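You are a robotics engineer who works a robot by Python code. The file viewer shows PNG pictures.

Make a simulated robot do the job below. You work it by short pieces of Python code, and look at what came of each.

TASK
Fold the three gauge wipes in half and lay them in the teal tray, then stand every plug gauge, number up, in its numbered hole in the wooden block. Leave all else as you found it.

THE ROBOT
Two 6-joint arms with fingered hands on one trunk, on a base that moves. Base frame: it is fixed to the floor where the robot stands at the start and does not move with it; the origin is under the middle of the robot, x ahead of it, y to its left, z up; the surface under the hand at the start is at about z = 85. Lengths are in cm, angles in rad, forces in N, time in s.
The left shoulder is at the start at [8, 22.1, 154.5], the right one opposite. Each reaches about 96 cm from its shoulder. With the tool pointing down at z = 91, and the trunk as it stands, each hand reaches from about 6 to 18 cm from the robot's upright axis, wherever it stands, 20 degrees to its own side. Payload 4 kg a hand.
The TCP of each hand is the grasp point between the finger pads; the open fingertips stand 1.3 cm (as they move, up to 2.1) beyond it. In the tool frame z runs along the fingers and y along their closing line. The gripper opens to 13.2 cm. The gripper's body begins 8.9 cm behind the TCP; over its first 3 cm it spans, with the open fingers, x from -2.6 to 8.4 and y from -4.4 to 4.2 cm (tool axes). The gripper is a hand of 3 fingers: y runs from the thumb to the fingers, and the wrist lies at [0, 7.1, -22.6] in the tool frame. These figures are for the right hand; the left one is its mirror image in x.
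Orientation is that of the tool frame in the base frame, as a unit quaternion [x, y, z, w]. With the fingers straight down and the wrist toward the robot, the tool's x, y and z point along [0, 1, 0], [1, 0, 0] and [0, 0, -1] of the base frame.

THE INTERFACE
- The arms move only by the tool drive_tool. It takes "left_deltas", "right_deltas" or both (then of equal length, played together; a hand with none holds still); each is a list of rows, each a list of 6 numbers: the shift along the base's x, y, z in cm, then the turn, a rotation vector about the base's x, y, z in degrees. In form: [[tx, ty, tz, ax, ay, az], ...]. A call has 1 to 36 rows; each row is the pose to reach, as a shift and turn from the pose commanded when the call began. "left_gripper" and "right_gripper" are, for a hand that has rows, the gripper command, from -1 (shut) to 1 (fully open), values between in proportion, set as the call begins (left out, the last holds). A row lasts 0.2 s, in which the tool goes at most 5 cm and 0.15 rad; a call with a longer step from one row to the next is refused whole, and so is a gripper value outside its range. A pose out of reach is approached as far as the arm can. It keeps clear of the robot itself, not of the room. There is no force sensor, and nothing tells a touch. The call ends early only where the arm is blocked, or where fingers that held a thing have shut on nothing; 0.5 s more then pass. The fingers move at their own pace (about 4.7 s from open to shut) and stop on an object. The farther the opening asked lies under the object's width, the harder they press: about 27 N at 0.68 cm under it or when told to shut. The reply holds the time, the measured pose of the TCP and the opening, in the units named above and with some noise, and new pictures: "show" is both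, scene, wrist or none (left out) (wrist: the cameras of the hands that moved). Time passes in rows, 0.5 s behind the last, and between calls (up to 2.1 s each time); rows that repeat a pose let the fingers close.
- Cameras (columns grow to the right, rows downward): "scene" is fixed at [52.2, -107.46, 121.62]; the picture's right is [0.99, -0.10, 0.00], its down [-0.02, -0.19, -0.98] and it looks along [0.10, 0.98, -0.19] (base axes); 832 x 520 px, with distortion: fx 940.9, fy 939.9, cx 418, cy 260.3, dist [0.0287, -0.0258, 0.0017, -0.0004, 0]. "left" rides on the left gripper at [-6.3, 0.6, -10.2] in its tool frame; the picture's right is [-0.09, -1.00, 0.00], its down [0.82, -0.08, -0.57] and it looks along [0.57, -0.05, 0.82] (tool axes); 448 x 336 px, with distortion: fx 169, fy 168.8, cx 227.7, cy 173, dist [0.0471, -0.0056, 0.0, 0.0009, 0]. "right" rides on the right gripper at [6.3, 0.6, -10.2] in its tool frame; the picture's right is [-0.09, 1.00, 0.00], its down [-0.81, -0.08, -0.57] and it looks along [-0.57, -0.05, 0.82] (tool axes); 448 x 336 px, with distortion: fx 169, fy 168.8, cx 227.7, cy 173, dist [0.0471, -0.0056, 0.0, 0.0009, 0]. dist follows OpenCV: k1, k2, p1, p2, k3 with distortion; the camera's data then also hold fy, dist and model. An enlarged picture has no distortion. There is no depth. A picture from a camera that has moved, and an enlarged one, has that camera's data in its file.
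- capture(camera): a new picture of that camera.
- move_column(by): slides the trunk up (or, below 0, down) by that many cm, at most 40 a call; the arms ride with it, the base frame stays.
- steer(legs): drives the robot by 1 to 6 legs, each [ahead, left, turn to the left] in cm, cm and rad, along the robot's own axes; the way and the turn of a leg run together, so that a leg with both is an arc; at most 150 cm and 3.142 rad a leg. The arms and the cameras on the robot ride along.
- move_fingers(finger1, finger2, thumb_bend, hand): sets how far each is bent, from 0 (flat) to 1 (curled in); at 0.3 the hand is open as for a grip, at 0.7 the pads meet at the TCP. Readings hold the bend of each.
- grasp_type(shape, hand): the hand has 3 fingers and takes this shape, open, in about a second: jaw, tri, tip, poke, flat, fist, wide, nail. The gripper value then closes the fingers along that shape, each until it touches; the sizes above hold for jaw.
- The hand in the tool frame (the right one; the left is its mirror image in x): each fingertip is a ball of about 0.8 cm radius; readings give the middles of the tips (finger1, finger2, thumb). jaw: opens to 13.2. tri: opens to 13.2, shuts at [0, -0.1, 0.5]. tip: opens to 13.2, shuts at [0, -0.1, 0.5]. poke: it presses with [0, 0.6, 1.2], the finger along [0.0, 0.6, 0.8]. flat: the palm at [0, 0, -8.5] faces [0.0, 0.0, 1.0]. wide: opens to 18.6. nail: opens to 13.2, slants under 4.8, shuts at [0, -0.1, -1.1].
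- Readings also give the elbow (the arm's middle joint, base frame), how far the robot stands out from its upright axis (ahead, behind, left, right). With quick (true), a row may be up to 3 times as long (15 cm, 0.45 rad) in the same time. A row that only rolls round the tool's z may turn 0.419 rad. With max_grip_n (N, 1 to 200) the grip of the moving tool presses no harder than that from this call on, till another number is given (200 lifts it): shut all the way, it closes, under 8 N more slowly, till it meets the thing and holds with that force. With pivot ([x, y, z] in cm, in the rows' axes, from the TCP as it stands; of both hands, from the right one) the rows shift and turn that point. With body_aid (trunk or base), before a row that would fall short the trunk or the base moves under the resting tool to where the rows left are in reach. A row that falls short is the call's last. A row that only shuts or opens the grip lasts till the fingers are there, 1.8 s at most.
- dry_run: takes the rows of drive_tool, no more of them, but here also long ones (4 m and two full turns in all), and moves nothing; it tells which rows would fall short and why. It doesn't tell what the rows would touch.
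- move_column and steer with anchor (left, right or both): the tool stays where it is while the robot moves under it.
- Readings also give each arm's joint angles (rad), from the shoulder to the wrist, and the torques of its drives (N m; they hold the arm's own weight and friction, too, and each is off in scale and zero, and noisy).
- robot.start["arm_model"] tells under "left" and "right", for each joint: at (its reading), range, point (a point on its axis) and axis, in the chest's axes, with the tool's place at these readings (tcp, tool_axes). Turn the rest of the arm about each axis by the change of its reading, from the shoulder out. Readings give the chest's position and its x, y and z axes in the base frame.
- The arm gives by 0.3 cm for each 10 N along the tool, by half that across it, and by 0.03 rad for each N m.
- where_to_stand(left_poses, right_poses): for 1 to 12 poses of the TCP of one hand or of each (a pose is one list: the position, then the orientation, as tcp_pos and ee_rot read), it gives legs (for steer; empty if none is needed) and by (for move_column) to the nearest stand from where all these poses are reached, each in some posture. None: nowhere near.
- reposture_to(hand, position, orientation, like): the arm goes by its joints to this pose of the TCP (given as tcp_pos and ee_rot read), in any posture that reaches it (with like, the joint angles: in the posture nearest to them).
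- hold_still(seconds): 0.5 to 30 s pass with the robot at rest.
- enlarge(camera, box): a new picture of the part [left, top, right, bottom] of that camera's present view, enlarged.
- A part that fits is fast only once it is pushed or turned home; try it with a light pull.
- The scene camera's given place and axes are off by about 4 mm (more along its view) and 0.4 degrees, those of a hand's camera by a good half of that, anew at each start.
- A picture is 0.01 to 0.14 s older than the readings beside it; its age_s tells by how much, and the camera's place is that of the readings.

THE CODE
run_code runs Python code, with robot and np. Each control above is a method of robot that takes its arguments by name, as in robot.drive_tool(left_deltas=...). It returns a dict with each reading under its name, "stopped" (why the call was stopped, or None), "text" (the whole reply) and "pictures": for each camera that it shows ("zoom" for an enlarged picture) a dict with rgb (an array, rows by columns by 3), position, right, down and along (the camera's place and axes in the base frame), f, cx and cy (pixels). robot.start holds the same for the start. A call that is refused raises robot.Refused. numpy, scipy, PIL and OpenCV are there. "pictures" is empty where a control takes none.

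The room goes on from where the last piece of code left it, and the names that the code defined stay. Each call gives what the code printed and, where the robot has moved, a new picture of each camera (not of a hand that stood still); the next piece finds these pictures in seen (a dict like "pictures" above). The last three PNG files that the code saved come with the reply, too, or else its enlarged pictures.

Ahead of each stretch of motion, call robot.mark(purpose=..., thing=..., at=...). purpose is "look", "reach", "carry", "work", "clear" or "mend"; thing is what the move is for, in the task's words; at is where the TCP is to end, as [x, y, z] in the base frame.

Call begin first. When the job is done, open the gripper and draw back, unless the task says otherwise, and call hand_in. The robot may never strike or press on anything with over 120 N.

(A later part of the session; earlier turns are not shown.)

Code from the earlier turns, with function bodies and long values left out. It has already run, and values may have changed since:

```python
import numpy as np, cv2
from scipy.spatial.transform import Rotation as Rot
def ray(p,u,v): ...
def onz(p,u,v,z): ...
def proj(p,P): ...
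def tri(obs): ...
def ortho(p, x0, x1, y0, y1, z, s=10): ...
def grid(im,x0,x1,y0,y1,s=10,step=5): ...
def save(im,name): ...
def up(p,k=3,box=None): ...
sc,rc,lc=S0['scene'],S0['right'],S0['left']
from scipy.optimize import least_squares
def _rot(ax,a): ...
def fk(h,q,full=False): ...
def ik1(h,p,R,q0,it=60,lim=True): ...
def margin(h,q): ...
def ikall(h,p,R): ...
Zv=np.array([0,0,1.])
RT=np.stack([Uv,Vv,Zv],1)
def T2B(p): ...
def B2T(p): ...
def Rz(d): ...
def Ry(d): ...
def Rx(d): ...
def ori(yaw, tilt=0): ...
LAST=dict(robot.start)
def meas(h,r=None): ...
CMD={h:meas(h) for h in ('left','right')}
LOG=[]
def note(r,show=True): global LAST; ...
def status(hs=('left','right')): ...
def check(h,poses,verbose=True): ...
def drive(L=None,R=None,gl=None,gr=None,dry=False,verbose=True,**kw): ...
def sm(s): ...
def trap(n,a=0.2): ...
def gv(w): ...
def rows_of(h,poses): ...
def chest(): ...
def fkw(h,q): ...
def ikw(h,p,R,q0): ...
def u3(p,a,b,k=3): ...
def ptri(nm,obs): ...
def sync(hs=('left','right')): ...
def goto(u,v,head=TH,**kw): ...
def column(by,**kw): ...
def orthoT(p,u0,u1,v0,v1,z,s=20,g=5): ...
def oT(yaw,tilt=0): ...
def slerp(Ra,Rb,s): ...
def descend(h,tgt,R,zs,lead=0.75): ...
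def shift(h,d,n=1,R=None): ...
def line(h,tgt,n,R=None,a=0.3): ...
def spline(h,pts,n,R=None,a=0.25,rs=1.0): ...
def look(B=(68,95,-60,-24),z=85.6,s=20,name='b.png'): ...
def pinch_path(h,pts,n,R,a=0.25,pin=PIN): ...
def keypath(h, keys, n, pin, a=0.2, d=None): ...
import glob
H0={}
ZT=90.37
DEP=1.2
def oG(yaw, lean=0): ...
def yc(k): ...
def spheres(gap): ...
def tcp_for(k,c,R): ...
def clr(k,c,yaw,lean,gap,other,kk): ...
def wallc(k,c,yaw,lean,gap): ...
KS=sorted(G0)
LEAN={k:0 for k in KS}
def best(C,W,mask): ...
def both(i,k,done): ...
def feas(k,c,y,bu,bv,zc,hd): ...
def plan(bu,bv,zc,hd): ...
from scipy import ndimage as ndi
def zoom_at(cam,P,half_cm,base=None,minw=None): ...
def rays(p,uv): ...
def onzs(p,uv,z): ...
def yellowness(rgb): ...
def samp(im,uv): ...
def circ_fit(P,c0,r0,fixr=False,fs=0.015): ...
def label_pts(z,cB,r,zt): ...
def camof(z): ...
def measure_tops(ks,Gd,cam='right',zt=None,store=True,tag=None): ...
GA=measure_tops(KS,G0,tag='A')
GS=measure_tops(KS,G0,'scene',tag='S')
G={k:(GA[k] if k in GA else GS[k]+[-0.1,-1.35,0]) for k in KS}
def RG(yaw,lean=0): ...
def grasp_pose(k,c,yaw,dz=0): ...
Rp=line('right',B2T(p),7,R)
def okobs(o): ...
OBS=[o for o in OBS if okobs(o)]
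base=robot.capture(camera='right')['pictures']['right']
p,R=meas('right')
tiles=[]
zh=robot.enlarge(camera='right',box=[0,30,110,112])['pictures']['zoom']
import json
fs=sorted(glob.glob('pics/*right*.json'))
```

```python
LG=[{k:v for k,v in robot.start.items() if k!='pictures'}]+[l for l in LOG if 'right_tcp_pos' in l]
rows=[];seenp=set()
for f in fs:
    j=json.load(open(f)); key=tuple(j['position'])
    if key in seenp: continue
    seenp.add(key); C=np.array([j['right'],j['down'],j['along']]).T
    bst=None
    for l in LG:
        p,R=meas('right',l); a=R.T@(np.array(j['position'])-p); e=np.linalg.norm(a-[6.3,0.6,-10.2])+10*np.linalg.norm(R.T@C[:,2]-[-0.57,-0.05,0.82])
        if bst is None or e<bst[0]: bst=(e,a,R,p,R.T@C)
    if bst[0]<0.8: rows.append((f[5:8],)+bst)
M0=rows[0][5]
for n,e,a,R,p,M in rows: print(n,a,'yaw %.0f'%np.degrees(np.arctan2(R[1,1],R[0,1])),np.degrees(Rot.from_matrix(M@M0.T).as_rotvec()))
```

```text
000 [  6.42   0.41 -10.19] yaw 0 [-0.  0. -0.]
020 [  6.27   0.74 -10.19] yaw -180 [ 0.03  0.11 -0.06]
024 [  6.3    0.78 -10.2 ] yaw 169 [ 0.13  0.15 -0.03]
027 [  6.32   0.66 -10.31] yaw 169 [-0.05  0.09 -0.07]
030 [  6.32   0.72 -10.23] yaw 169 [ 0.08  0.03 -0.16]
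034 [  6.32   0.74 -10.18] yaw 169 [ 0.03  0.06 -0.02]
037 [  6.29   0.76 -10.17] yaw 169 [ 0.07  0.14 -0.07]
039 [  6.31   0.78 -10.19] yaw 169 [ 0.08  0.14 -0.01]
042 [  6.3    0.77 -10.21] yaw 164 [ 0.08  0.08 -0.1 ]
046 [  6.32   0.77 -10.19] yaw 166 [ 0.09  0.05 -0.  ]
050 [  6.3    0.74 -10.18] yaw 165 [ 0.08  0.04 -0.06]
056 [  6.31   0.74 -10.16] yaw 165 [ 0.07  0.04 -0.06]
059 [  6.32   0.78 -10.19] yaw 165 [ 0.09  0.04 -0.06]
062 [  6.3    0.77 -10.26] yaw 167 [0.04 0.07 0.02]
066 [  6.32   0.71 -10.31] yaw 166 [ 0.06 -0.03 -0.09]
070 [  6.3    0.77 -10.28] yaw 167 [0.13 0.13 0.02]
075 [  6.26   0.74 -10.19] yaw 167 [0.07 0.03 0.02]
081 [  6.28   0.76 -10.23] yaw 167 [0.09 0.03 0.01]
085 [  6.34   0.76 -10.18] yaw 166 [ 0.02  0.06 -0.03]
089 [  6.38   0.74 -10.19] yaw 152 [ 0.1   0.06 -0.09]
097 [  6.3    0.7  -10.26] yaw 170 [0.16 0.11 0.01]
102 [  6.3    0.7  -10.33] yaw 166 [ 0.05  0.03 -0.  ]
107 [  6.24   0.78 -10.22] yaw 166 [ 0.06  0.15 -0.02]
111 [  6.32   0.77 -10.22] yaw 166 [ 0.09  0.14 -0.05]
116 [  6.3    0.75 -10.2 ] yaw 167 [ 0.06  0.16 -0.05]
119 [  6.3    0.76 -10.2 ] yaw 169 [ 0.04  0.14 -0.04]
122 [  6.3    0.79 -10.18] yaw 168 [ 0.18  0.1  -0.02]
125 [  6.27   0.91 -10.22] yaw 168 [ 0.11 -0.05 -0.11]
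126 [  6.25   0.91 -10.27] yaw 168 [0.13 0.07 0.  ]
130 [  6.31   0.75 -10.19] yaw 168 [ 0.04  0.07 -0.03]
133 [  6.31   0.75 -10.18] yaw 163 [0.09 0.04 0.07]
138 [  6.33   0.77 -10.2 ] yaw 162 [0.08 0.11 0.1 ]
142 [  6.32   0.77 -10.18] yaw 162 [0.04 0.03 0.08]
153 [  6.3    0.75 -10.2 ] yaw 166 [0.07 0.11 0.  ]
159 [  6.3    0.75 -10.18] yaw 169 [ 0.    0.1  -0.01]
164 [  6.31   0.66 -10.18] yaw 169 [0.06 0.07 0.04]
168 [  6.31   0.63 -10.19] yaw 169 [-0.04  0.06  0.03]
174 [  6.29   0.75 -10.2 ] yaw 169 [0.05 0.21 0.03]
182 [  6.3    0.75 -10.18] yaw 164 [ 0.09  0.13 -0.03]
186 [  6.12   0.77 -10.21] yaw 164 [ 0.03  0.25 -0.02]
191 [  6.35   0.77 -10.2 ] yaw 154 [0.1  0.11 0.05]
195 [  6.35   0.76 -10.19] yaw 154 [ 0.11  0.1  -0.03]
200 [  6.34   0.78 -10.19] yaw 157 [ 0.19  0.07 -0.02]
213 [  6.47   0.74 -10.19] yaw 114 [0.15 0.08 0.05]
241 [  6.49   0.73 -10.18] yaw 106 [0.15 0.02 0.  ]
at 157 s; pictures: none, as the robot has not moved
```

```python
BW=np.array([-0.165,0.075,0.0]); CAL=dict(t=np.array([0.2,0.0,0.0]),r=np.zeros(3))
NOM=rows[-1][5]  # camera axes in the tool frame
def fix(z,cal=None):
    cal=cal or CAL
    C=np.array([z['right'],z['down'],z['along']]).T; U_,_,V_=np.linalg.svd(C); C=U_@V_
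    Rt=C@NOM.T; C2=Rt@Rot.from_rotvec(cal['r']).as_matrix()@NOM
    o=dict(z); o['position']=np.array(z['position'])-BW+Rt@cal['t']; o['right'],o['down'],o['along']=C2.T
    return o
def refit(o,zt=None):
    zt=zt or ZT; P=onzs(fix(o['z']),o['pts'],zt); x,ok,res=circ_fit(P,P.mean(0),o['k']/20-0.1); return B2T([x[0],x[1],zt]),x[2]
c=[refit(o)[0] for o in OBS if o['k']==30 and o['cam']=='right']; print(c)
G[30]=c[-1]
p,R=grasp_pose(30,G[30],116)
Rp=descend('right',B2T(p),R,[0.15,0.45,0.75,0.93,1],0.5)
r=drive(None,Rp)
base=robot.capture(camera='right')['pictures']['right']
z=zoom_at('right',T2B(G[30]),3.6,base); zs_=robot.enlarge(camera='scene',box=[470,310,610,398])['pictures']['zoom']
save(up(z,2),'a.png');save(zs_['rgb'],'b.png')
GC=measure_tops([30,36,16,18,32,26],G,tag='C')
```

```text
[array([74.31, 11.33, 90.37]), array([74.29, 11.32, 90.37])]
t 158.1 stopped None base [17.75, 27.41, -0.201] chest [17.98, 27.41, 133.06] out [66.0, 29.0, 32.0, 30.0]
  right T [74.34 11.18 89.55] err [-0.   -0.03 -0.07] rot err [ 0.04  0.25 -0.09] gap 4.19 q [-0.2   0.45  1.57 -0.68 -1.75 -2.06]
     tips [[1.24, 2.91, 0.46], [-1.2, 2.79, 0.47], [-0.02, -2.96, 0.44]] tq [ 0.23 15.71  7.95 -0.48  0.21  0.06]
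30 T [74.35 11.48 90.37] d [0.05 0.15] r-r0 -0.098 n 90 rms 0.002
36 T [79.87 13.97 90.37] d [ 0.01 -0.03] r-r0 -0.109 n 90 rms 0.004
16 T [85.03 15.12 90.37] d [-0.05 -0.04] r-r0 -0.109 n 90 rms 0.003
18 T [88.84 17.83 90.37] d [-0.1  -0.07] r-r0 -0.112 n 90 rms 0.004
32 T [85.11 22.88 90.37] d [-0.06 -0.11] r-r0 -0.126 n 69 rms 0.005
26 T [89.99 26.68 90.37] d [-0.14 -0.2 ] r-r0 -0.146 n 52 rms 0.003
at 158 s; pictures: scene, right, a.png, b.png, tops_right.png
```

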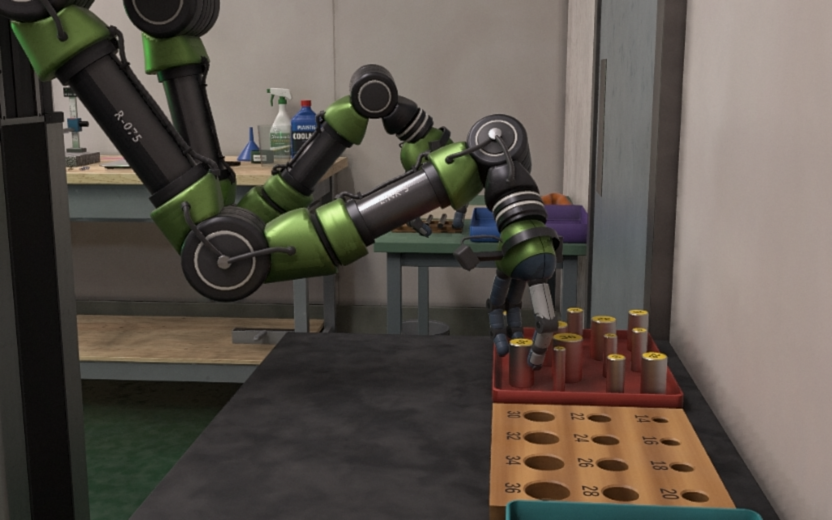

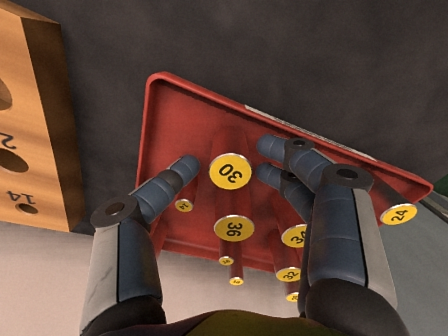

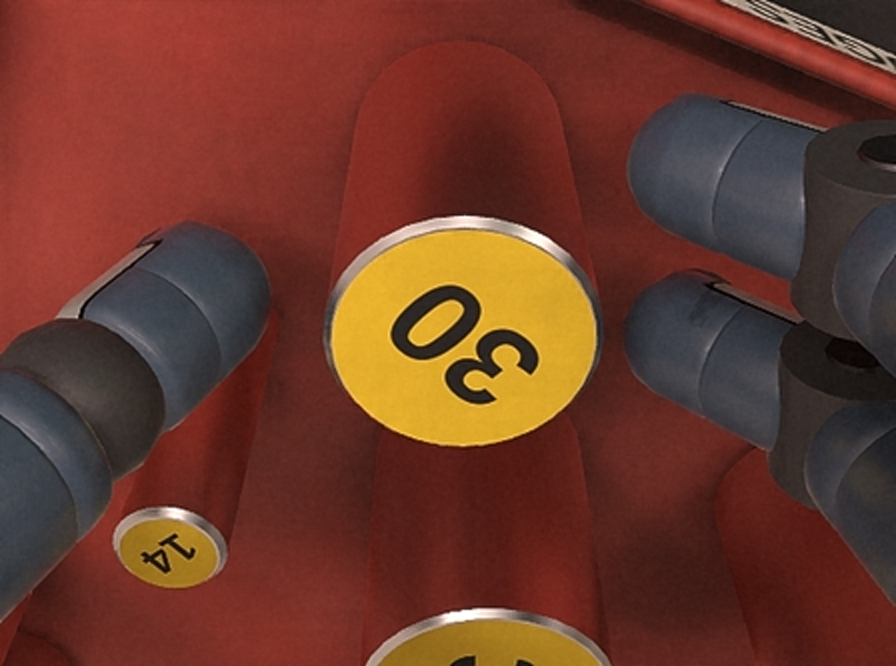

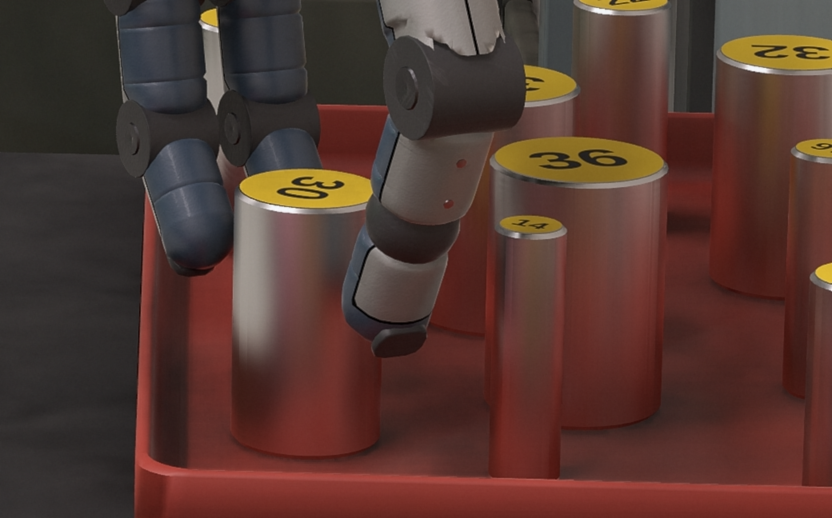

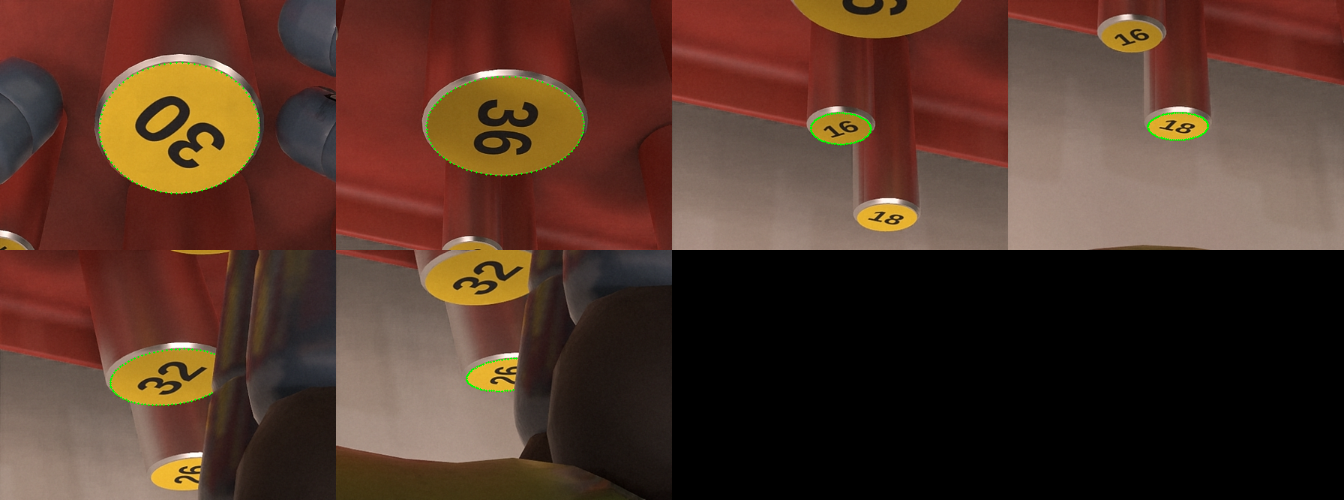

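```python
r=drive(None,[CMD['right']]*2,gr=-1,max_grip_n=12)
print(r['right_bend'])
GD=measure_tops([30],G,tag='D',store=False)
base=robot.capture(camera='right')['pictures']['right']
z=zoom_at('right',T2B(G[30]),3.6,base); zs_=robot.enlarge(camera='scene',box=[470,310,610,398])['pictures']['zoom']
save(up(z,2),'a.png');save(zs_['rgb'],'b.png')
```

```text
t 159.6 stopped None base [17.75, 27.41, -0.201] chest [17.99, 27.41, 133.05] out [66.0, 29.0, 32.0, 30.0]
  right T [74.32 11.19 89.5 ] err [-0.02 -0.03 -0.12] rot err [ 0.04  0.25 -0.09] gap 2.28 q [-0.2   0.45  1.57 -0.68 -1.75 -2.06]
     tips [[1.22, 1.97, 0.49], [-1.17, 1.89, 0.53], [0.02, -1.9, 0.32]] tq [ 0.14 16.55  8.39 -0.56  0.2   0.01]
[0.63, 0.64, 0.63]
30 T [74.35 11.56 90.37] d [0.05 0.24] r-r0 -0.085 n 90 rms 0.005
at 160 s; pictures: scene, right, tops_right.png, a.png, b.png
```

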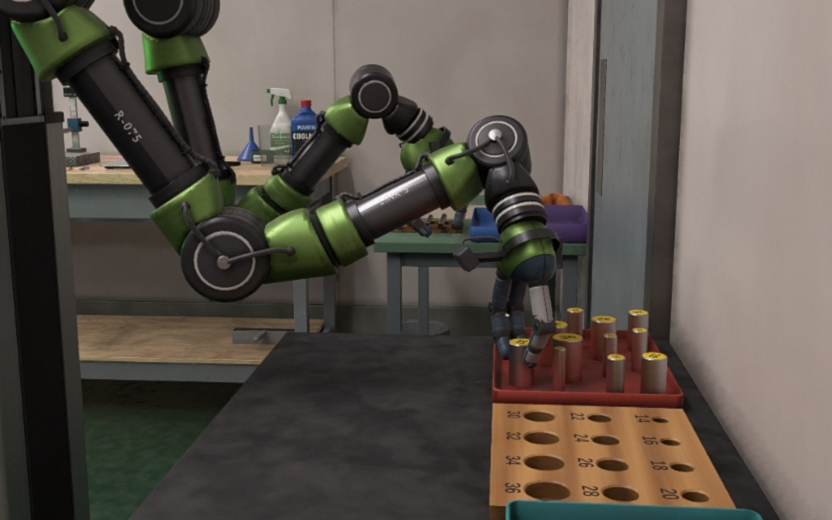

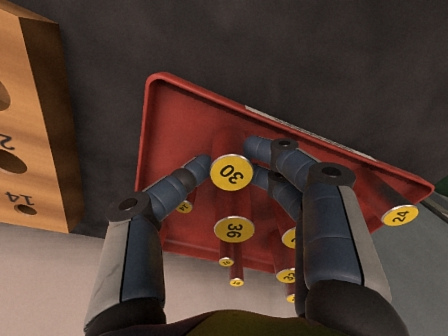

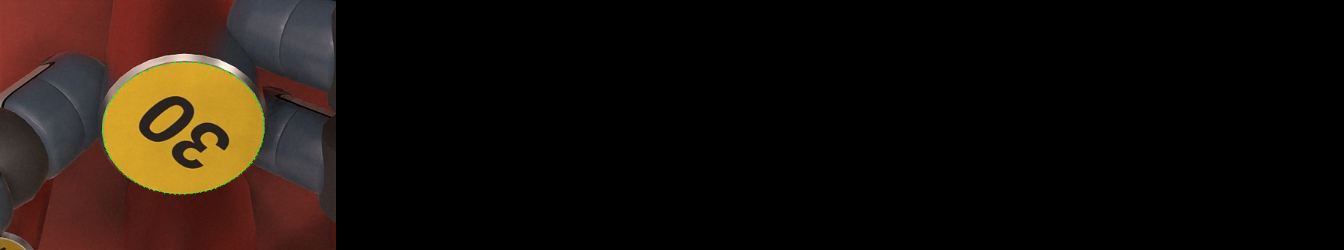

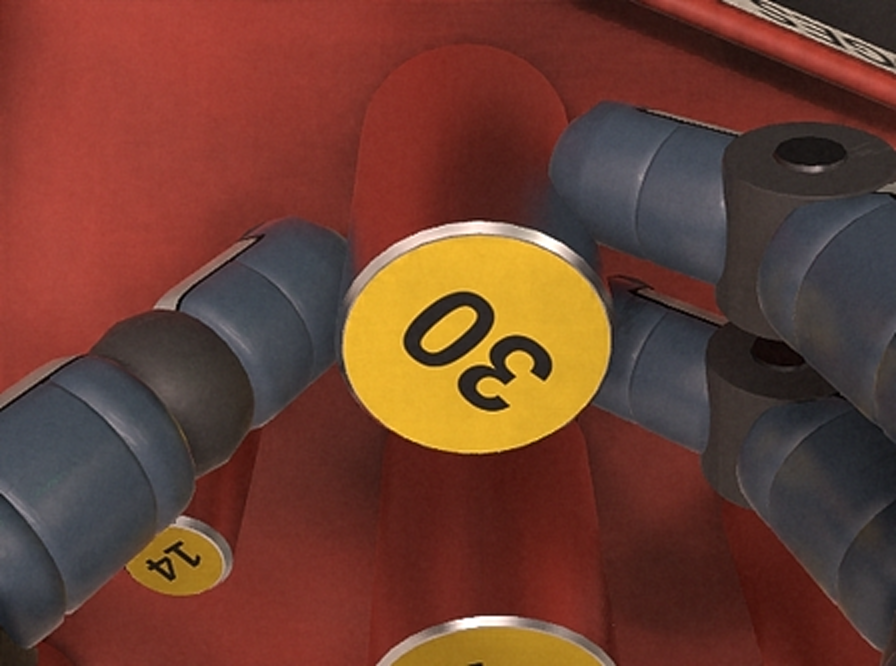

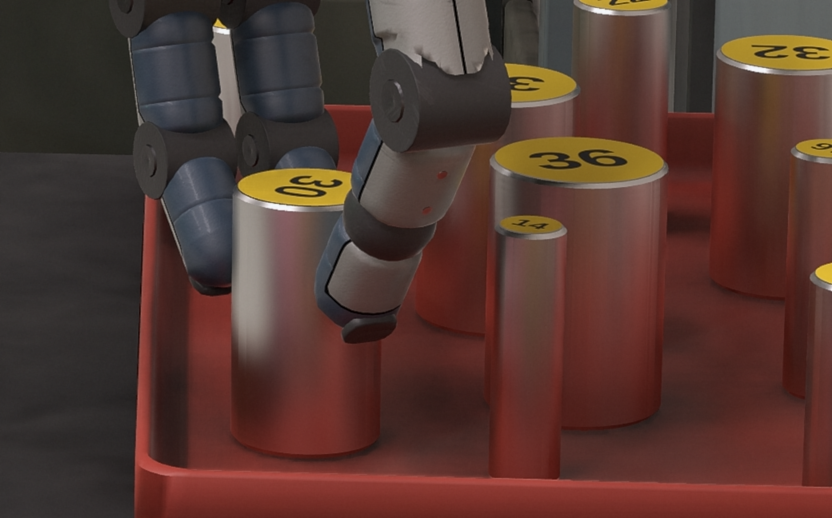

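```python
H={k:H0[k]+[-0.1,-1.1,0] for k in KS}
def carry_path(pB,Rb,zc=95.7,vmax=3.2,r0=1.6):
    # straight up, level across, straight down; rounded corners; smooth speed
    p0,Ra=CMD['right']; a=B2T(p0); b=B2T(pB); d=b[:2]-a[:2]; D=np.linalg.norm(d); e=d/max(D,1e-6)
    P=[a]; 
    def add(q,n=12):
        s=P[-1]
        for i in range(n): P.append(s+(np.array(q)-s)*(i+1)/n)
    def bez(c,q,n=16):
        s=P[-1]
        for i in range(n):
            t=(i+1)/n; P.append((1-t)**2*s+2*t*(1-t)*np.array(c)+t*t*np.array(q))
    top=zc+r0*0.6; k=min(3.0,D/2)
    if a[2]<top-r0: add([*a[:2],top-r0])
    bez([*a[:2],top],[*(a[:2]+e*k),top]); add([*(b[:2]-e*k),top])
    if b[2]<top-r0: bez([*b[:2],top],[*b[:2],top-r0]); add(b)
    else: bez([*b[:2],top],b)
    P=np.array(P); s=np.r_[0,np.cumsum(np.linalg.norm(np.diff(P,axis=0),axis=1)*1.0+np.abs(np.diff(P[:,2]))*0.9+1e-9)]
    ang=Rot.from_matrix(Rb@Ra.T).magnitude(); n=int(np.ceil(s[-1]/vmax/0.8))
    while True:
        out=[]
        for f in trap(n,0.2):
            q=np.array([np.interp(f*s[-1],s,P[:,i]) for i in range(3)])
            out.append((T2B(q),slerp(Ra,Rb,sm(np.dot(q[:2]-a[:2],e)/max(D,1e-6)))))
        Rs=[Ra]+[o[1] for o in out]
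        if max(Rot.from_matrix(Rs[i+1]@Rs[i].T).magnitude() for i in range(n))<0.13 or n>=36: return out
        n+=1
def fit5(z,pts,r,c0,n0=(0,0,1)):
    d=rays(z,pts); o=np.array(z['position'])
    def f(x):
        n=np.array([x[3],x[4],1.]); n/=np.linalg.norm(n); P=o+d*(((x[:3]-o)@n)/(d@n))[:,None]
        return np.linalg.norm(P-x[:3],axis=1)-r
    s=least_squares(f,[*c0,n0[0],n0[1]],loss='cauchy',f_scale=0.008); x=s.x; n=np.array([x[3],x[4],1.])
    return x[:3],n/np.linalg.norm(n),f(x).std()
def circle3(c,n,r,m=72):
    e1=np.cross(n,[1,0,0.]); e1/=np.linalg.norm(e1); e2=np.cross(n,e1); a=np.linspace(0,2*np.pi,m,endpoint=False)
    return c+r*(np.cos(a)[:,None]*e1+np.sin(a)[:,None]*e2)
def dots(im,z,P,col,k=1):
    for q in proj(z,P): cv2.circle(im,(int(round((q[0]+0.5)*k-0.5)),int(round((q[1]+0.5)*k-0.5))),1,col,-1)
RL=0.097
def inhand(k,base=None):
    base=base or robot.capture(camera='right')['pictures']['right']; p,R=meas('right')
    c0=p+R@np.array([0,yc(k),0.45])+[0,0,DEP]
    z=zoom_at('right',c0,k/20+0.5,base); pts=label_pts(z,c0,k/20-RL,c0[2])
    c,n,e=fit5(fix(z),pts,k/20-RL,c0); return c,n,e,len(pts)
o=[o for o in OBS if o['k']==30 and o['tag']=='C'][0]
c,n,e=fit5(fix(o['z']),o['pts'],1.5-RL,T2B(G[30])); print('before',B2T(c),np.degrees(B2T(n))[:2],e)
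c,n,e,_=inhand(30); print('gripped',B2T(c),np.degrees(B2T(n))[:2],e)
robot.mark(purpose='carry',thing='plug gauge 30',at=T2B([75.5,-5.3,89.7]).tolist())
p,R=grasp_pose(30,H[30],116,5.7)
Rp=carry_path(p,R); check('right',Rp)
r=drive(None,Rp)
c,n,e,_=inhand(30); p,R=meas('right'); print('carried',B2T(c),np.degrees(B2T(n))[:2],e,'in tool',R.T@(c-p))
base=robot.capture(camera='right')['pictures']['right']
z=zoom_at('right',c-[0,0,4],4.5,base); im=up(z,2); dots(im,fix(z),circle3(c-4.92*n,n,1.5),(0,255,0),2); save(im,'a.png')
```

```text
before [74.34 11.35 90.38] [0.22 0.16] 0.0012882127900372415
gripped [74.28 11.41 90.46] [-0.04  0.8 ] 0.0012701892740636753
right n 13 ikerr 0.0001 margin 0.15 dq 0.06 step 2.97 ang 0.000 qend [ 0.12  0.53  1.6  -0.57 -1.68 -2.36]
t 162.7 stopped None base [17.75, 27.41, -0.201] chest [18.02, 27.33, 133.05] out [68.0, 29.0, 32.0, 41.0]
  right T [75.54 -5.49 95.19] err [-0.02 -0.08 -0.13] rot err [ 0.04  0.25 -0.09] gap 2.21 q [ 0.12  0.53  1.62 -0.57 -1.69 -2.36]
     tips [[1.31, 1.92, 0.59], [-1.18, 1.78, 0.54], [0.02, -1.9, 0.32]] tq [-0.11 18.14  9.73 -0.7   0.65  0.07]
carried [75.49 -5.26 96.1 ] [-0.72  1.8 ] 0.001734584971694972 in tool [-0.04  0.23 -0.91]
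at 163 s; pictures: scene, right, a.png
```

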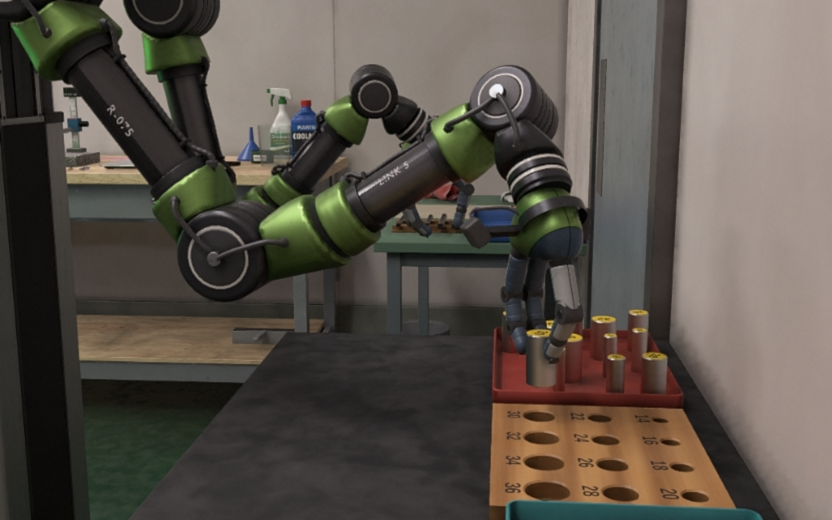

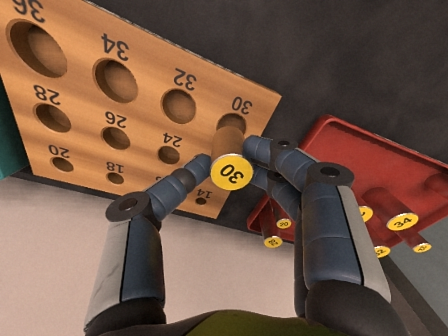

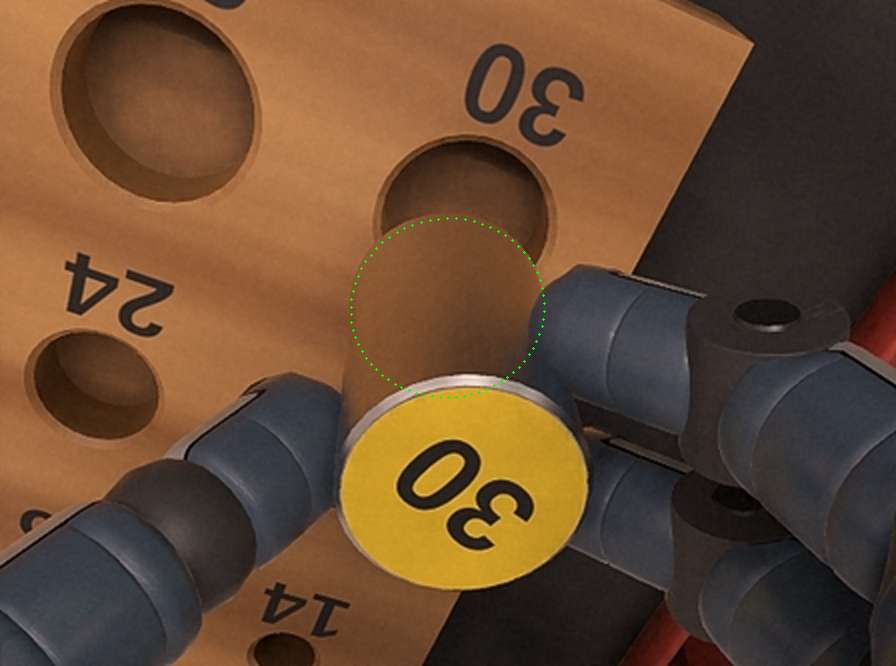

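```python
ZH=87.2; RH=0.06
def hole_pts(z,cB,r,zh,span=0.35):
    g=ndi.gaussian_filter(np.log(z['rgb'].astype(float)[...,:2].sum(-1)+20),0.9); zf=fix(z) if z.get('cam','right')=='right' else z
    x=np.array([cB[0],cB[1],r]); a=np.linspace(0,2*np.pi,96,endpoint=False)
    for it,sp in enumerate((span,0.12,0.07)):
        t=np.linspace(-sp,sp,81); rr=x[2]+t
        W=np.stack([x[0]+np.cos(a)[:,None]*rr,x[1]+np.sin(a)[:,None]*rr,np.full((96,81),zh)],-1)
        uv=proj(zf,W.reshape(-1,3)).reshape(96,81,2); S=samp(g,uv); pts=[]
        col=z['rgb'].astype(float); outc=np.stack([samp(col[...,i],uv[:,-1]) for i in range(3)],-1)
        for i in range(96):
            if np.isnan(S[i]).any(): continue
            L=np.linalg.norm(uv[i,-1]-uv[i,0])/80; d=np.gradient(S[i])/L; j=d[1:-1].argmax()+1
            if d[j]<0.035 or not(outc[i,0]>1.5*outc[i,2] and outc[i,1]<0.75*outc[i,0]): continue
            w=np.clip(d-0.6*d[j],0,None); lab,_=ndi.label(w>0); w=w*(lab==lab[j]); pts.append((uv[i]*w[:,None]).sum(0)/w.sum())
        if len(pts)<20: return None
        pts=np.array(pts); P=onzs(zf,pts,zh)
        if it==0:
            bst=None; rng=np.random.default_rng(0)
            for dx in np.arange(-sp,sp+1e-6,0.03):
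                for dy in np.arange(-sp,sp+1e-6,0.03):
                    n_=(np.abs(np.hypot(P[:,0]-x[0]-dx,P[:,1]-x[1]-dy)-r)<0.035).sum()
                    if bst is None or n_>bst[0]: bst=(n_,dx,dy)
            x=np.array([x[0]+bst[1],x[1]+bst[2],r])
        x,ok,res=circ_fit(P,x[:2],r,fixr=(it==0),fs=0.008)
        if it==0: x[2]=r
    return pts[ok],x,res[ok].std()
def measure_holes(ks,tag=None,span=0.35,store=True,pic=True):
    base=robot.capture(camera='right')['pictures']['right']; out={}; tiles=[]
    for k in ks:
        cB=T2B([H[k][0],H[k][1],ZH]); c=proj(base,cB)[0]
        if not(8<c[0]<440 and 8<c[1]<328): continue
        z=zoom_at('right',cB,k/20+0.7,base); res=hole_pts(z,cB,k/20+RH,ZH,span)
        if res is None: print(k,'none'); continue
        pts,x,e=res; cT=B2T([x[0],x[1],ZH]); print('hole',k,cT[:2],'d',(cT-H[k])[:2],'r-r0 %.3f'%(x[2]-k/20),'n',len(pts),'rms %.3f'%e)
        if len(pts)>=28 and abs(x[2]-k/20-RH)<0.04:
            out[k]=cT
            if store: OBS.append(dict(kind='hole',k=k,cam='right',z=camof(z),pts=pts,tcp=meas('right'),tag=tag))
        im=z['rgb'].copy()
        for p in pts: cv2.circle(im,(int(round(p[0])),int(round(p[1]))),1,(0,255,0),-1)
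        tiles.append(cv2.resize(im,(336,250)))
    while len(tiles)%4: tiles.append(np.zeros((250,336,3),np.uint8))
    if tiles and pic: save(np.vstack([np.hstack(tiles[i:i+4]) for i in range(0,len(tiles),4)]),'holes.png')
    return out
HA=measure_holes(KS,'E',0.5)
GE=measure_tops([k for k in KS if k!=30],G,tag='E')
```

```text
hole 14 [87.45 -5.27] d [0.   0.03] r-r0 0.069 n 96 rms 0.003
16 none
hole 18 [ 87.31 -16.88] d [-0.14 -0.08] r-r0 0.071 n 96 rms 0.004
hole 20 [ 87.23 -22.71] d [-0.22 -0.16] r-r0 0.071 n 83 rms 0.006
22 none
hole 24 [ 81.4  -10.98] d [-0.08  0.07] r-r0 0.074 n 89 rms 0.004
hole 26 [ 81.31 -16.8 ] d [-0.17  0.  ] r-r0 0.077 n 96 rms 0.006
hole 28 [ 81.24 -22.64] d [-0.24 -0.09] r-r0 0.078 n 96 rms 0.004
hole 30 [75.49 -5.07] d [-0.02  0.23] r-r0 0.075 n 58 rms 0.003
hole 32 [ 75.4  -10.88] d [-0.11  0.17] r-r0 0.077 n 96 rms 0.004
hole 34 [ 75.31 -16.72] d [-0.2   0.08] r-r0 0.080 n 96 rms 0.004
hole 36 [ 75.22 -22.56] d [-0.29 -0.01] r-r0 0.085 n 91 rms 0.007
14 none
16 T [79.26 14.91 90.37] d [-5.82 -0.25] r-r0 -0.246 n 40 rms 0.020
18 none
20 T [84.49  6.13 90.37] d [-0.12 -0.06] r-r0 -0.107 n 90 rms 0.002
22 T [81.83 27.24 90.37] d [-0.1  -0.29] r-r0 -0.114 n 90 rms 0.005
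26 T [85.03 22.72 90.37] d [-5.1  -4.15] r-r0 0.163 n 52 rms 0.002
28 T [88.74  6.82 90.37] d [-0.32 -0.39] r-r0 -0.117 n 90 rms 0.005
32 T [85.04 22.74 90.37] d [-0.14 -0.25] r-r0 -0.131 n 52 rms 0.002
34 T [78.61 19.85 90.37] d [ 0.04 -0.26] r-r0 -0.113 n 90 rms 0.006
36 T [79.73 13.99 90.37] d [-0.13 -0.01] r-r0 -0.237 n 25 rms 0.003
at 163 s; pictures: holes.png, tops_right.png
```

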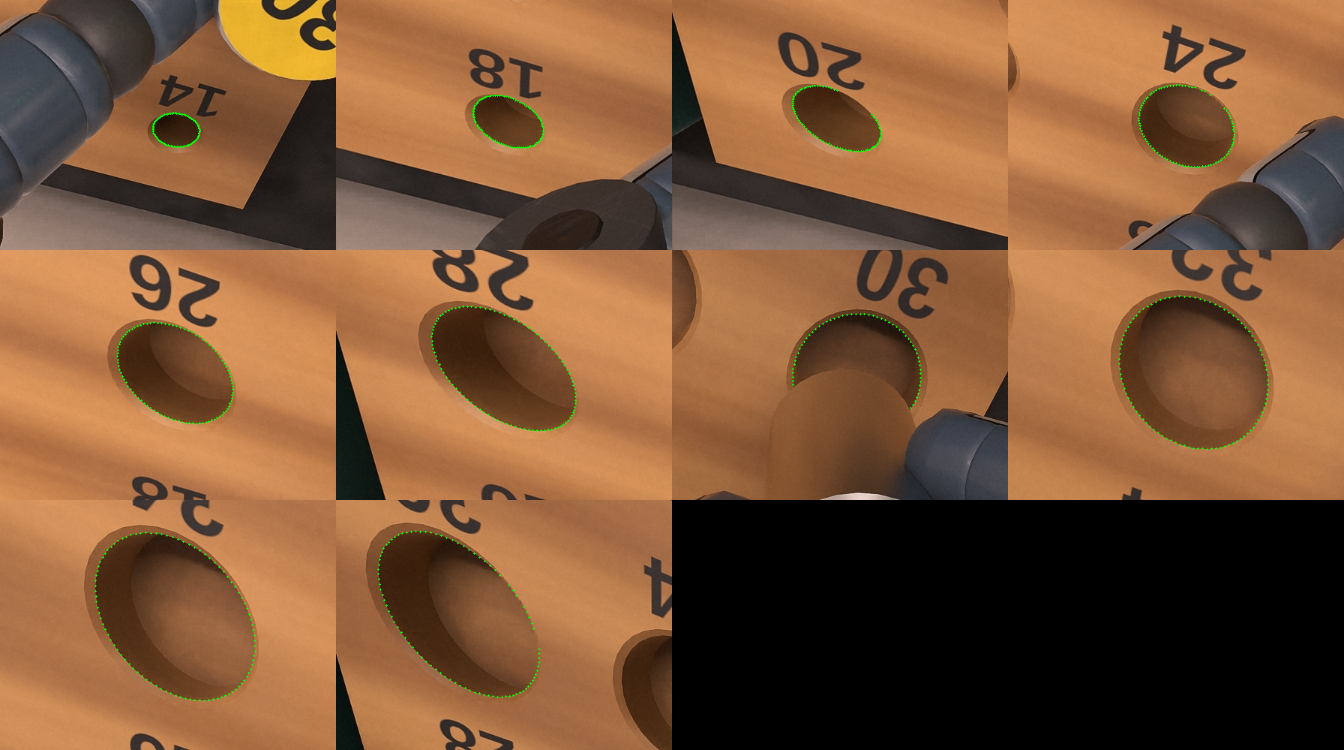

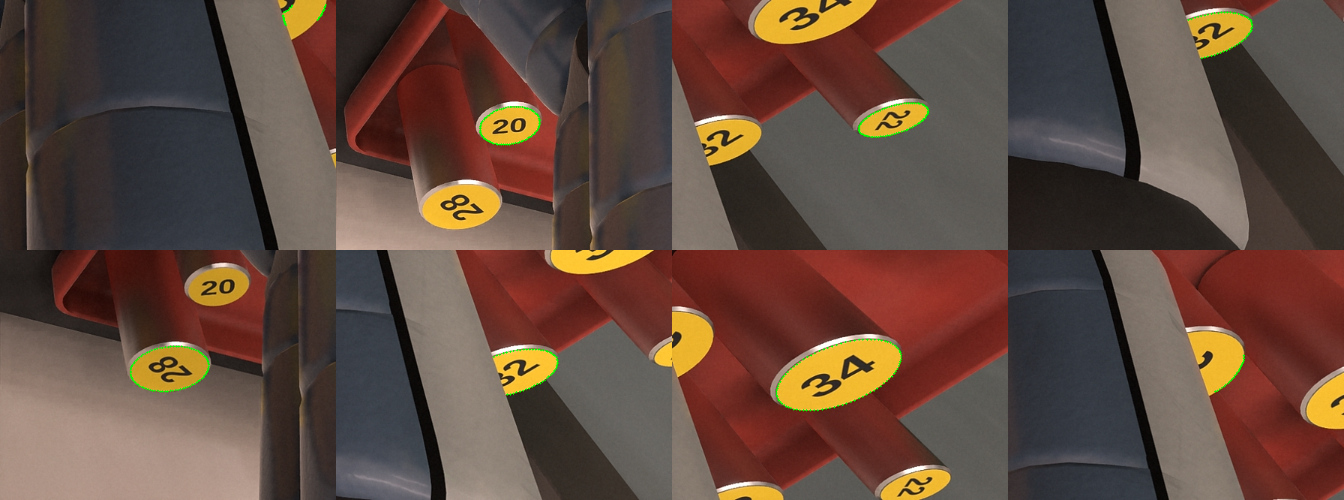

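```python
IJ={k:(i,j) for i,row in enumerate([(14,16,18,20),(22,24,26,28),(30,32,34,36)]) for j,k in enumerate(row)}
GRID=np.array([87.45,-5.27,0.0,5.98,5.82])
def gridpt(g,k):
    i,j=IJ[k]; c,s=np.cos(g[2]),np.sin(g[2]); a,b=-g[3]*i,-g[4]*j
    return np.array([g[0]+c*a-s*b,g[1]+s*a+c*b])
def good(o):
    if o['kind']=='hole': return True
    c,r_=refit(o); return -0.15<r_-o['k']/20<-0.07 and np.linalg.norm((c-G[o['k']])[:2])<1.0 and len(o['pts'])>45
def bundle(fit_t=False,apply=True,verbose=True):
    global ZT,ZH,RL,RH,GRID,VIEW
    ob=[o for o in OBS if o['cam']=='right' and good(o)]; tags=sorted({o['tag'] for o in ob}); ks=sorted({o['k'] for o in ob if o['kind']=='top'})
    pre=[]
    for o in ob:
        z=o['z']; C=np.array([z['right'],z['down'],z['along']]).T; U_,_,V_=np.linalg.svd(C); Rt=U_@V_@NOM.T
        pts=o['pts'][::3]; xy=(pts-[z['cx'],z['cy']])/z['f']; pre.append((np.array(z['position'])-BW,Rt,np.c_[xy,np.ones(len(xy))]@NOM.T))
    x0=np.r_[CAL['r'],CAL['t'][:2],ZT,ZH,RL,RH,GRID,np.ravel([G[k][:2] for k in ks]),np.zeros(6*len(tags))]; t0=CAL['t'].copy(); n0=14+2*len(ks)
    def f(x):
        Rc=Rot.from_rotvec(x[:3]).as_matrix(); t=np.r_[x[3:5],t0[2]]; V=x[n0:].reshape(-1,6); Rv=Rot.from_rotvec(V[:,3:]).as_matrix(); res=[]
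        for o,(pos,Rt,d) in zip(ob,pre):
            v=tags.index(o['tag']); oo=RT.T@(pos+Rt@t+V[v,:3]); dd=d@(RT.T@Rv[v]@Rt@Rc).T; k=o['k']
            if o['kind']=='top': z=x[5]; c=x[14+2*ks.index(k):][:2]; r_=k/20-x[7]
            else: z=x[6]; c=gridpt(x[9:14],k); r_=k/20+x[8]
            P=oo+dd*((z-oo[2])/dd[:,2:3]); res.append((np.hypot(P[:,0]-c[0],P[:,1]-c[1])-r_)/0.01)
        return np.r_[np.concatenate(res),x[:3]/0.006,(x[3:5]-t0[:2])/(0.15 if fit_t else 0.005),V[:,:3].ravel()/0.04,V[:,3:].ravel()/0.0012]
    s=least_squares(f,x0,loss='soft_l1',x_scale='jac'); x=s.x
    if verbose:
        print('rot deg',np.degrees(x[:3]),'t',x[3:5],'ZT %.3f ZH %.3f RL %.3f RH %.3f'%tuple(x[5:9]),'grid',np.round(x[9:14],3).tolist(),'rms',np.sqrt(np.mean(s.fun**2)))
        for tg,v in zip(tags,x[n0:].reshape(-1,6)): print('  ',tg,v[:3],np.degrees(v[3:]))
    if apply:
        CAL['r']=x[:3]; CAL['t']=np.r_[x[3:5],t0[2]]; ZT,ZH,RL,RH=x[5:9]; GRID=x[9:14]
        for i,k in enumerate(ks): G[k]=np.r_[x[14+2*i:16+2*i],ZT]
        for k in KS: H[k]=np.r_[gridpt(GRID,k),ZH]
bundle()
print({k:np.round(G[k][:2],2).tolist() for k in KS}); print({k:np.round(H[k][:2],2).tolist() for k in KS})
o=[o for o in OBS if o['k']==30 and o['tag']=='C'][0]
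c,n,e=fit5(fix(o['z']),o['pts'],1.5-RL,T2B(G[30])); print('before',B2T(c),np.degrees(B2T(n))[:2],e)
c,n,e,_=inhand(30); p,R=meas('right'); print('carried',B2T(c),np.degrees(B2T(n))[:2],e,'in tool',R.T@(c-p),'bottom',B2T(c-5*n))
HA=measure_holes([30,32,24],store=False,pic=False)
```

```text
rot deg [-0.04 -0.38  0.06] t [0.2 0. ] ZT 90.485 ZH 87.340 RL 0.102 RH 0.070 grid [87.537, -5.212, -0.018, 5.987, 5.789] rms 0.33825546052248867
   A [-0.02 -0.02 -0.05] [-0.01 -0.01 -0.02]
   B [ 0.02 -0.   -0.01] [ 0.   -0.05  0.1 ]
   C [-0.01  0.01  0.03] [ 0.01  0.02 -0.03]
   E [0.01 0.02 0.02] [ 0.01  0.02 -0.02]
{14: [78.58, 9.09], 16: [85.13, 15.02], 18: [89.01, 17.76], 20: [84.61, 6.08], 22: [82.03, 27.39], 24: [73.21, 25.21], 26: [90.26, 26.76], 28: [88.91, 6.79], 30: [74.36, 11.37], 32: [85.27, 22.85], 34: [78.75, 19.88], 36: [79.91, 13.85]}
{14: [87.54, -5.21], 16: [87.44, -11.0], 18: [87.33, -16.79], 20: [87.23, -22.58], 22: [81.55, -5.11], 24: [81.45, -10.89], 26: [81.35, -16.68], 28: [81.24, -22.47], 30: [75.56, -5.0], 32: [75.46, -10.79], 34: [75.36, -16.58], 36: [75.26, -22.37]}
before [74.37 11.36 90.45] [-0.11 -0.04] 0.0012835944866684637
carried [75.52 -5.24 96.17] [-1.05  1.59] 0.0017382508605338243 in tool [-0.08  0.24 -0.98] bottom [75.61 -5.38 91.18]
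hole 30 [75.56 -5.02] d [ 0.   -0.02] r-r0 0.067 n 59 rms 0.003
hole 32 [ 75.46 -10.8 ] d [ 0.   -0.02] r-r0 0.068 n 96 rms 0.003
hole 24 [ 81.45 -10.91] d [-0.   -0.02] r-r0 0.069 n 88 rms 0.003
at 163 s; pictures: 318_zoom.png, 319_zoom.png, 320_zoom.png
```

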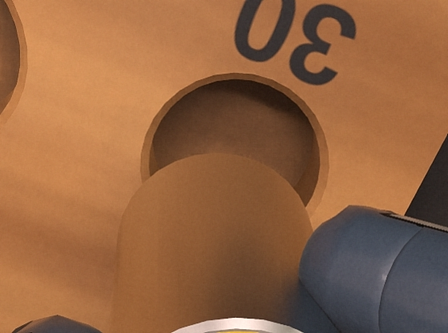

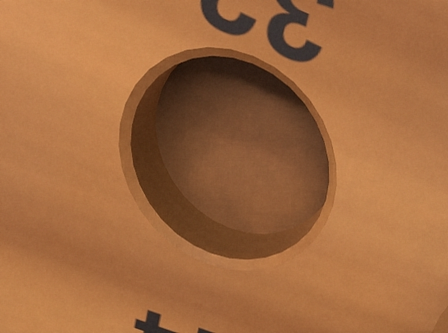

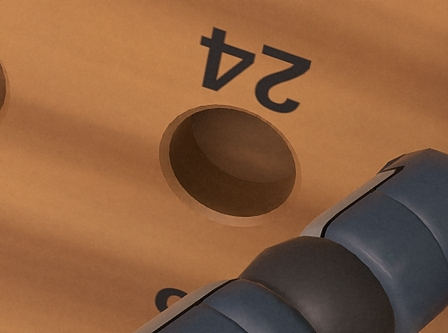

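```python
def align_delta(c,n,k,zb):
    # pose of the hand that stands the gauge upright with its foot at zb over hole k
    ax=np.cross(n,[0,0,1.]); dR=Rot.from_rotvec(ax/np.linalg.norm(ax)*np.arccos(np.clip(n[2],-1,1))).as_matrix()
    pm,Rm=meas('right'); pc,Rc=CMD['right']
    tgt=T2B([H[k][0],H[k][1],zb+5.0]); pm2=tgt+dR@(pm-c)
    return pc+(pm2-pm),dR@Rc
p,R=align_delta(c,n,30,ZH+0.55)
Rp=descend('right',B2T(p),R,[0.15,0.45,0.75,0.93,1],0.6)
r=drive(None,Rp)
def report(k,pic=True):
    base=robot.capture(camera='right')['pictures']['right']
    c,n,e,m=inhand(k,base); p,R=meas('right'); b=B2T(c-5*n)
    print('gauge',k,'top',B2T(c),'tilt',np.degrees(B2T(n))[:2],'rms %.4f'%e,'in tool',R.T@(c-p),'foot',b,'foot-hole',(b-H[k])[:2])
    if pic:
        z=zoom_at('right',c-[0,0,3.5],k/20+2.0,base); im=up(z,1.6); zf=fix(z)
        dots(im,zf,circle3(c-5*n,n,k/20-0.0),(0,255,0),1.6); dots(im,zf,circle3(T2B(H[k]),Zv,k/20+RH),(255,255,255),1.6)
        sp=proj(sc,T2B([H[k][0],H[k][1]+1.2,89.5]))[0]; t=int(min(520-88,sp[1]-44)); l=int(sp[0]-70)
        zs_=robot.enlarge(camera='scene',box=[l,t,l+140,t+88])['pictures']['zoom']['rgb']
        zs_=cv2.resize(zs_,(int(zs_.shape[1]*im.shape[0]/zs_.shape[0]),im.shape[0]))
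        save(np.hstack([im,zs_]),'rep.png')
    return c,n
c,n=report(30)
HB=measure_holes([30,32,34,24,26,22,14],'F',0.2,pic=False)
base=robot.capture(camera='right')['pictures']['right']
z=zoom_at('right',T2B(H[32]),2.6,base); im=up(z,2)
for zz_,col in ((85.3,(255,0,0)),(85.5,(0,255,0)),(85.7,(0,0,255))): dots(im,fix(z),circle3(T2B([*H[32][:2],zz_]),Zv,1.67),col,2)
dots(im,fix(z),circle3(T2B([*H[32][:2],ZH+0.15]),Zv,1.82),(255,255,255),2)
save(im,'a.png')
```

```text
t 164.1 stopped None base [17.75, 27.41, -0.201] chest [18.01, 27.33, 133.05] out [68.0, 29.0, 32.0, 41.0]
  right T [75.61 -5.19 91.95] err [ 0.02 -0.05 -0.08] rot err [-0.07 -0.17 -0.2 ] gap 2.14 q [ 0.13  0.5   1.57 -0.54 -1.64 -2.32]
     tips [[1.2, 1.91, 0.48], [-1.18, 1.78, 0.54], [0.07, -1.94, 0.42]] tq [ 0.41 18.67  8.02 -0.54  0.51  0.09]
gauge 30 top [75.64 -5.06 92.92] tilt [ 0.47 -1.36] rms 0.0016 in tool [-0.09  0.13 -0.96] foot [75.6  -4.94 87.92] foot-hole [0.04 0.06]
hole 30 [75.65 -5.06] d [ 0.09 -0.06] r-r0 0.155 n 40 rms 0.008
hole 32 [ 75.48 -10.78] d [0.01 0.01] r-r0 0.065 n 96 rms 0.003
hole 34 [ 75.38 -16.56] d [0.02 0.02] r-r0 0.064 n 93 rms 0.003
hole 24 [ 81.45 -10.88] d [0.   0.01] r-r0 0.069 n 73 rms 0.005
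hole 26 [ 81.35 -16.66] d [0.   0.02] r-r0 0.068 n 96 rms 0.003
hole 22 [81.55 -5.11] d [0. 0.] r-r0 0.068 n 48 rms 0.003
hole 14 [87.53 -5.21] d [-0.  0.] r-r0 0.068 n 91 rms 0.006
at 164 s; pictures: scene, right, rep.png, a.png
```

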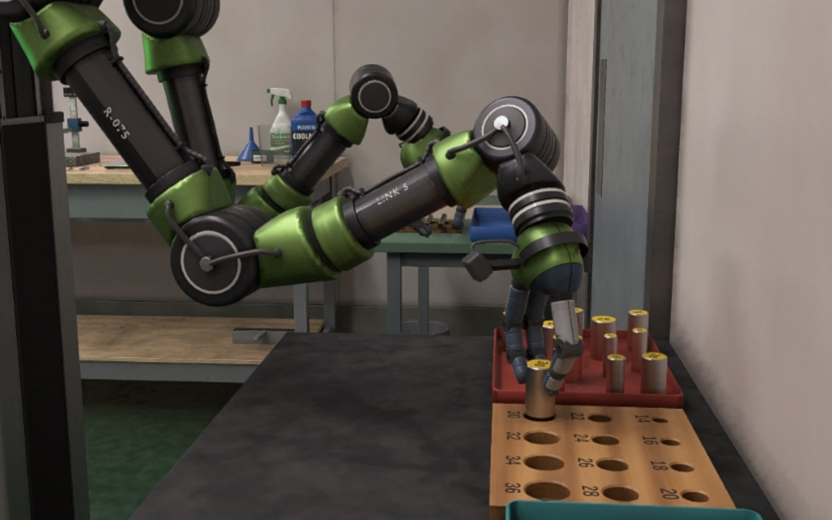

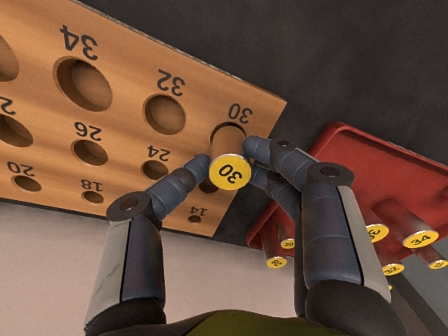

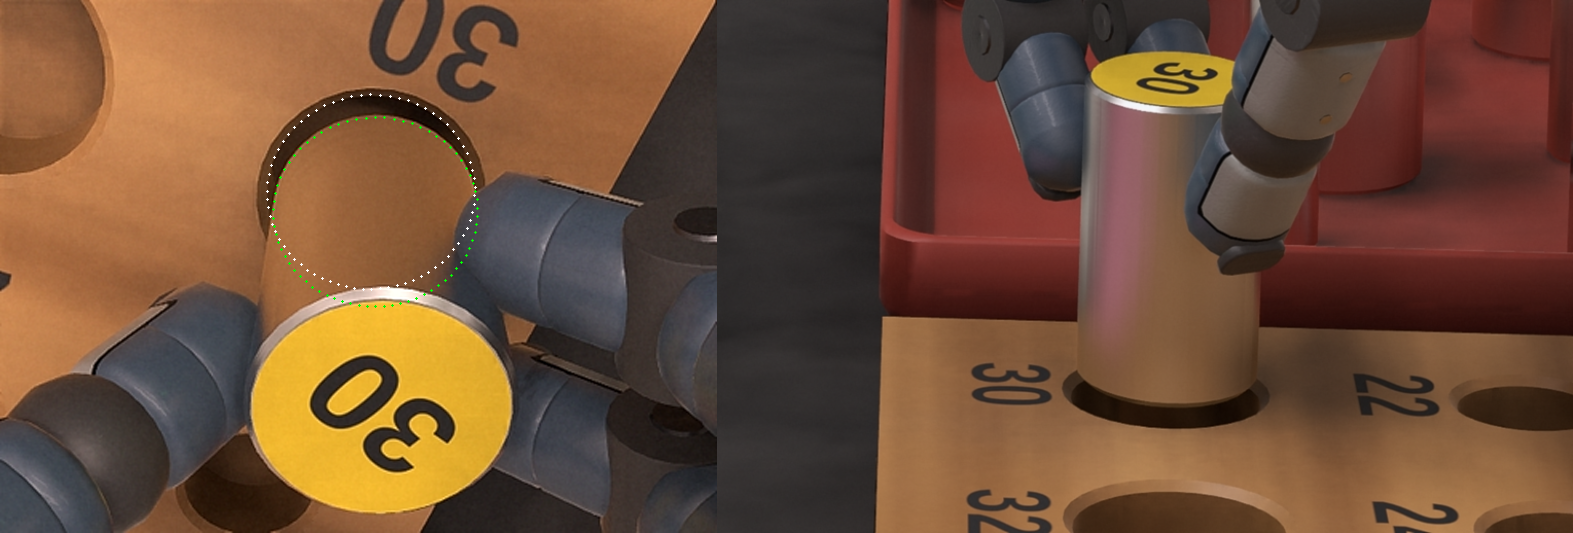

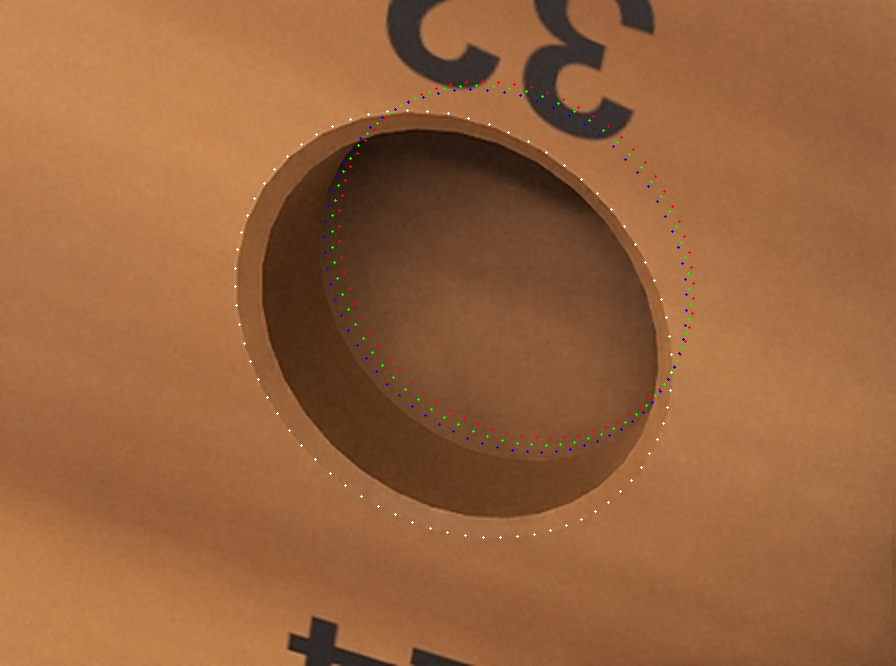

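```python
ZB=85.9
def align_delta(c,n,k,zb,frac=1.0):
    ax=np.cross(n,[0,0,1.]); dR=Rot.from_rotvec(ax/np.linalg.norm(ax)*np.arccos(np.clip(n[2],-1,1))*frac).as_matrix()
    pm,Rm=meas('right'); pc,Rc=CMD['right']; n2=dR@n
    # the point 0.6 cm over the foot is centred
    q=c-4.4*n; tgt=T2B([H[k][0],H[k][1],zb+0.6]); pm2=tgt+dR@(pm-q)
    return pc+(pm2-pm),dR@Rc
p,R=align_delta(c,n,30,ZB,0.6)
Rp=descend('right',B2T(p),R,[0.05,0.25,0.5,0.75,0.93,1],0.3)
r=drive(None,Rp)
c,n=report(30)
HB=measure_holes([32,34,24,26,14],'G',0.2,pic=False)
```

```text
t 165.4 stopped None base [17.75, 27.41, -0.201] chest [17.98, 27.36, 133.06] out [68.0, 29.0, 32.0, 41.0]
  right T [75.54 -5.23 90.13] err [ 0.01 -0.1   0.12] rot err [ 0.28  0.07 -0.09] gap 2.14 q [ 0.13  0.48  1.54 -0.55 -1.6  -2.3 ]
     tips [[1.2, 1.91, 0.48], [-1.18, 1.78, 0.54], [0.07, -1.94, 0.42]] tq [-0.54 16.87  8.42 -0.55  0.47  0.16]
gauge 30 top [75.56 -5.08 91.12] tilt [ 0.47 -0.78] rms 0.0025 in tool [-0.08  0.15 -0.99] foot [75.51 -5.01 86.12] foot-hole [-0.05 -0.01]
hole 32 [ 75.48 -10.77] d [0.01 0.02] r-r0 0.069 n 96 rms 0.003
hole 34 [ 75.37 -16.55] d [0.01 0.02] r-r0 0.068 n 89 rms 0.004
hole 24 [ 81.47 -10.87] d [0.02 0.03] r-r0 0.077 n 53 rms 0.003
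hole 26 [ 81.36 -16.66] d [0.02 0.02] r-r0 0.070 n 96 rms 0.003
hole 14 [87.57 -5.18] d [0.04 0.03] r-r0 0.069 n 79 rms 0.005
at 165 s; pictures: scene, right, rep.png
```

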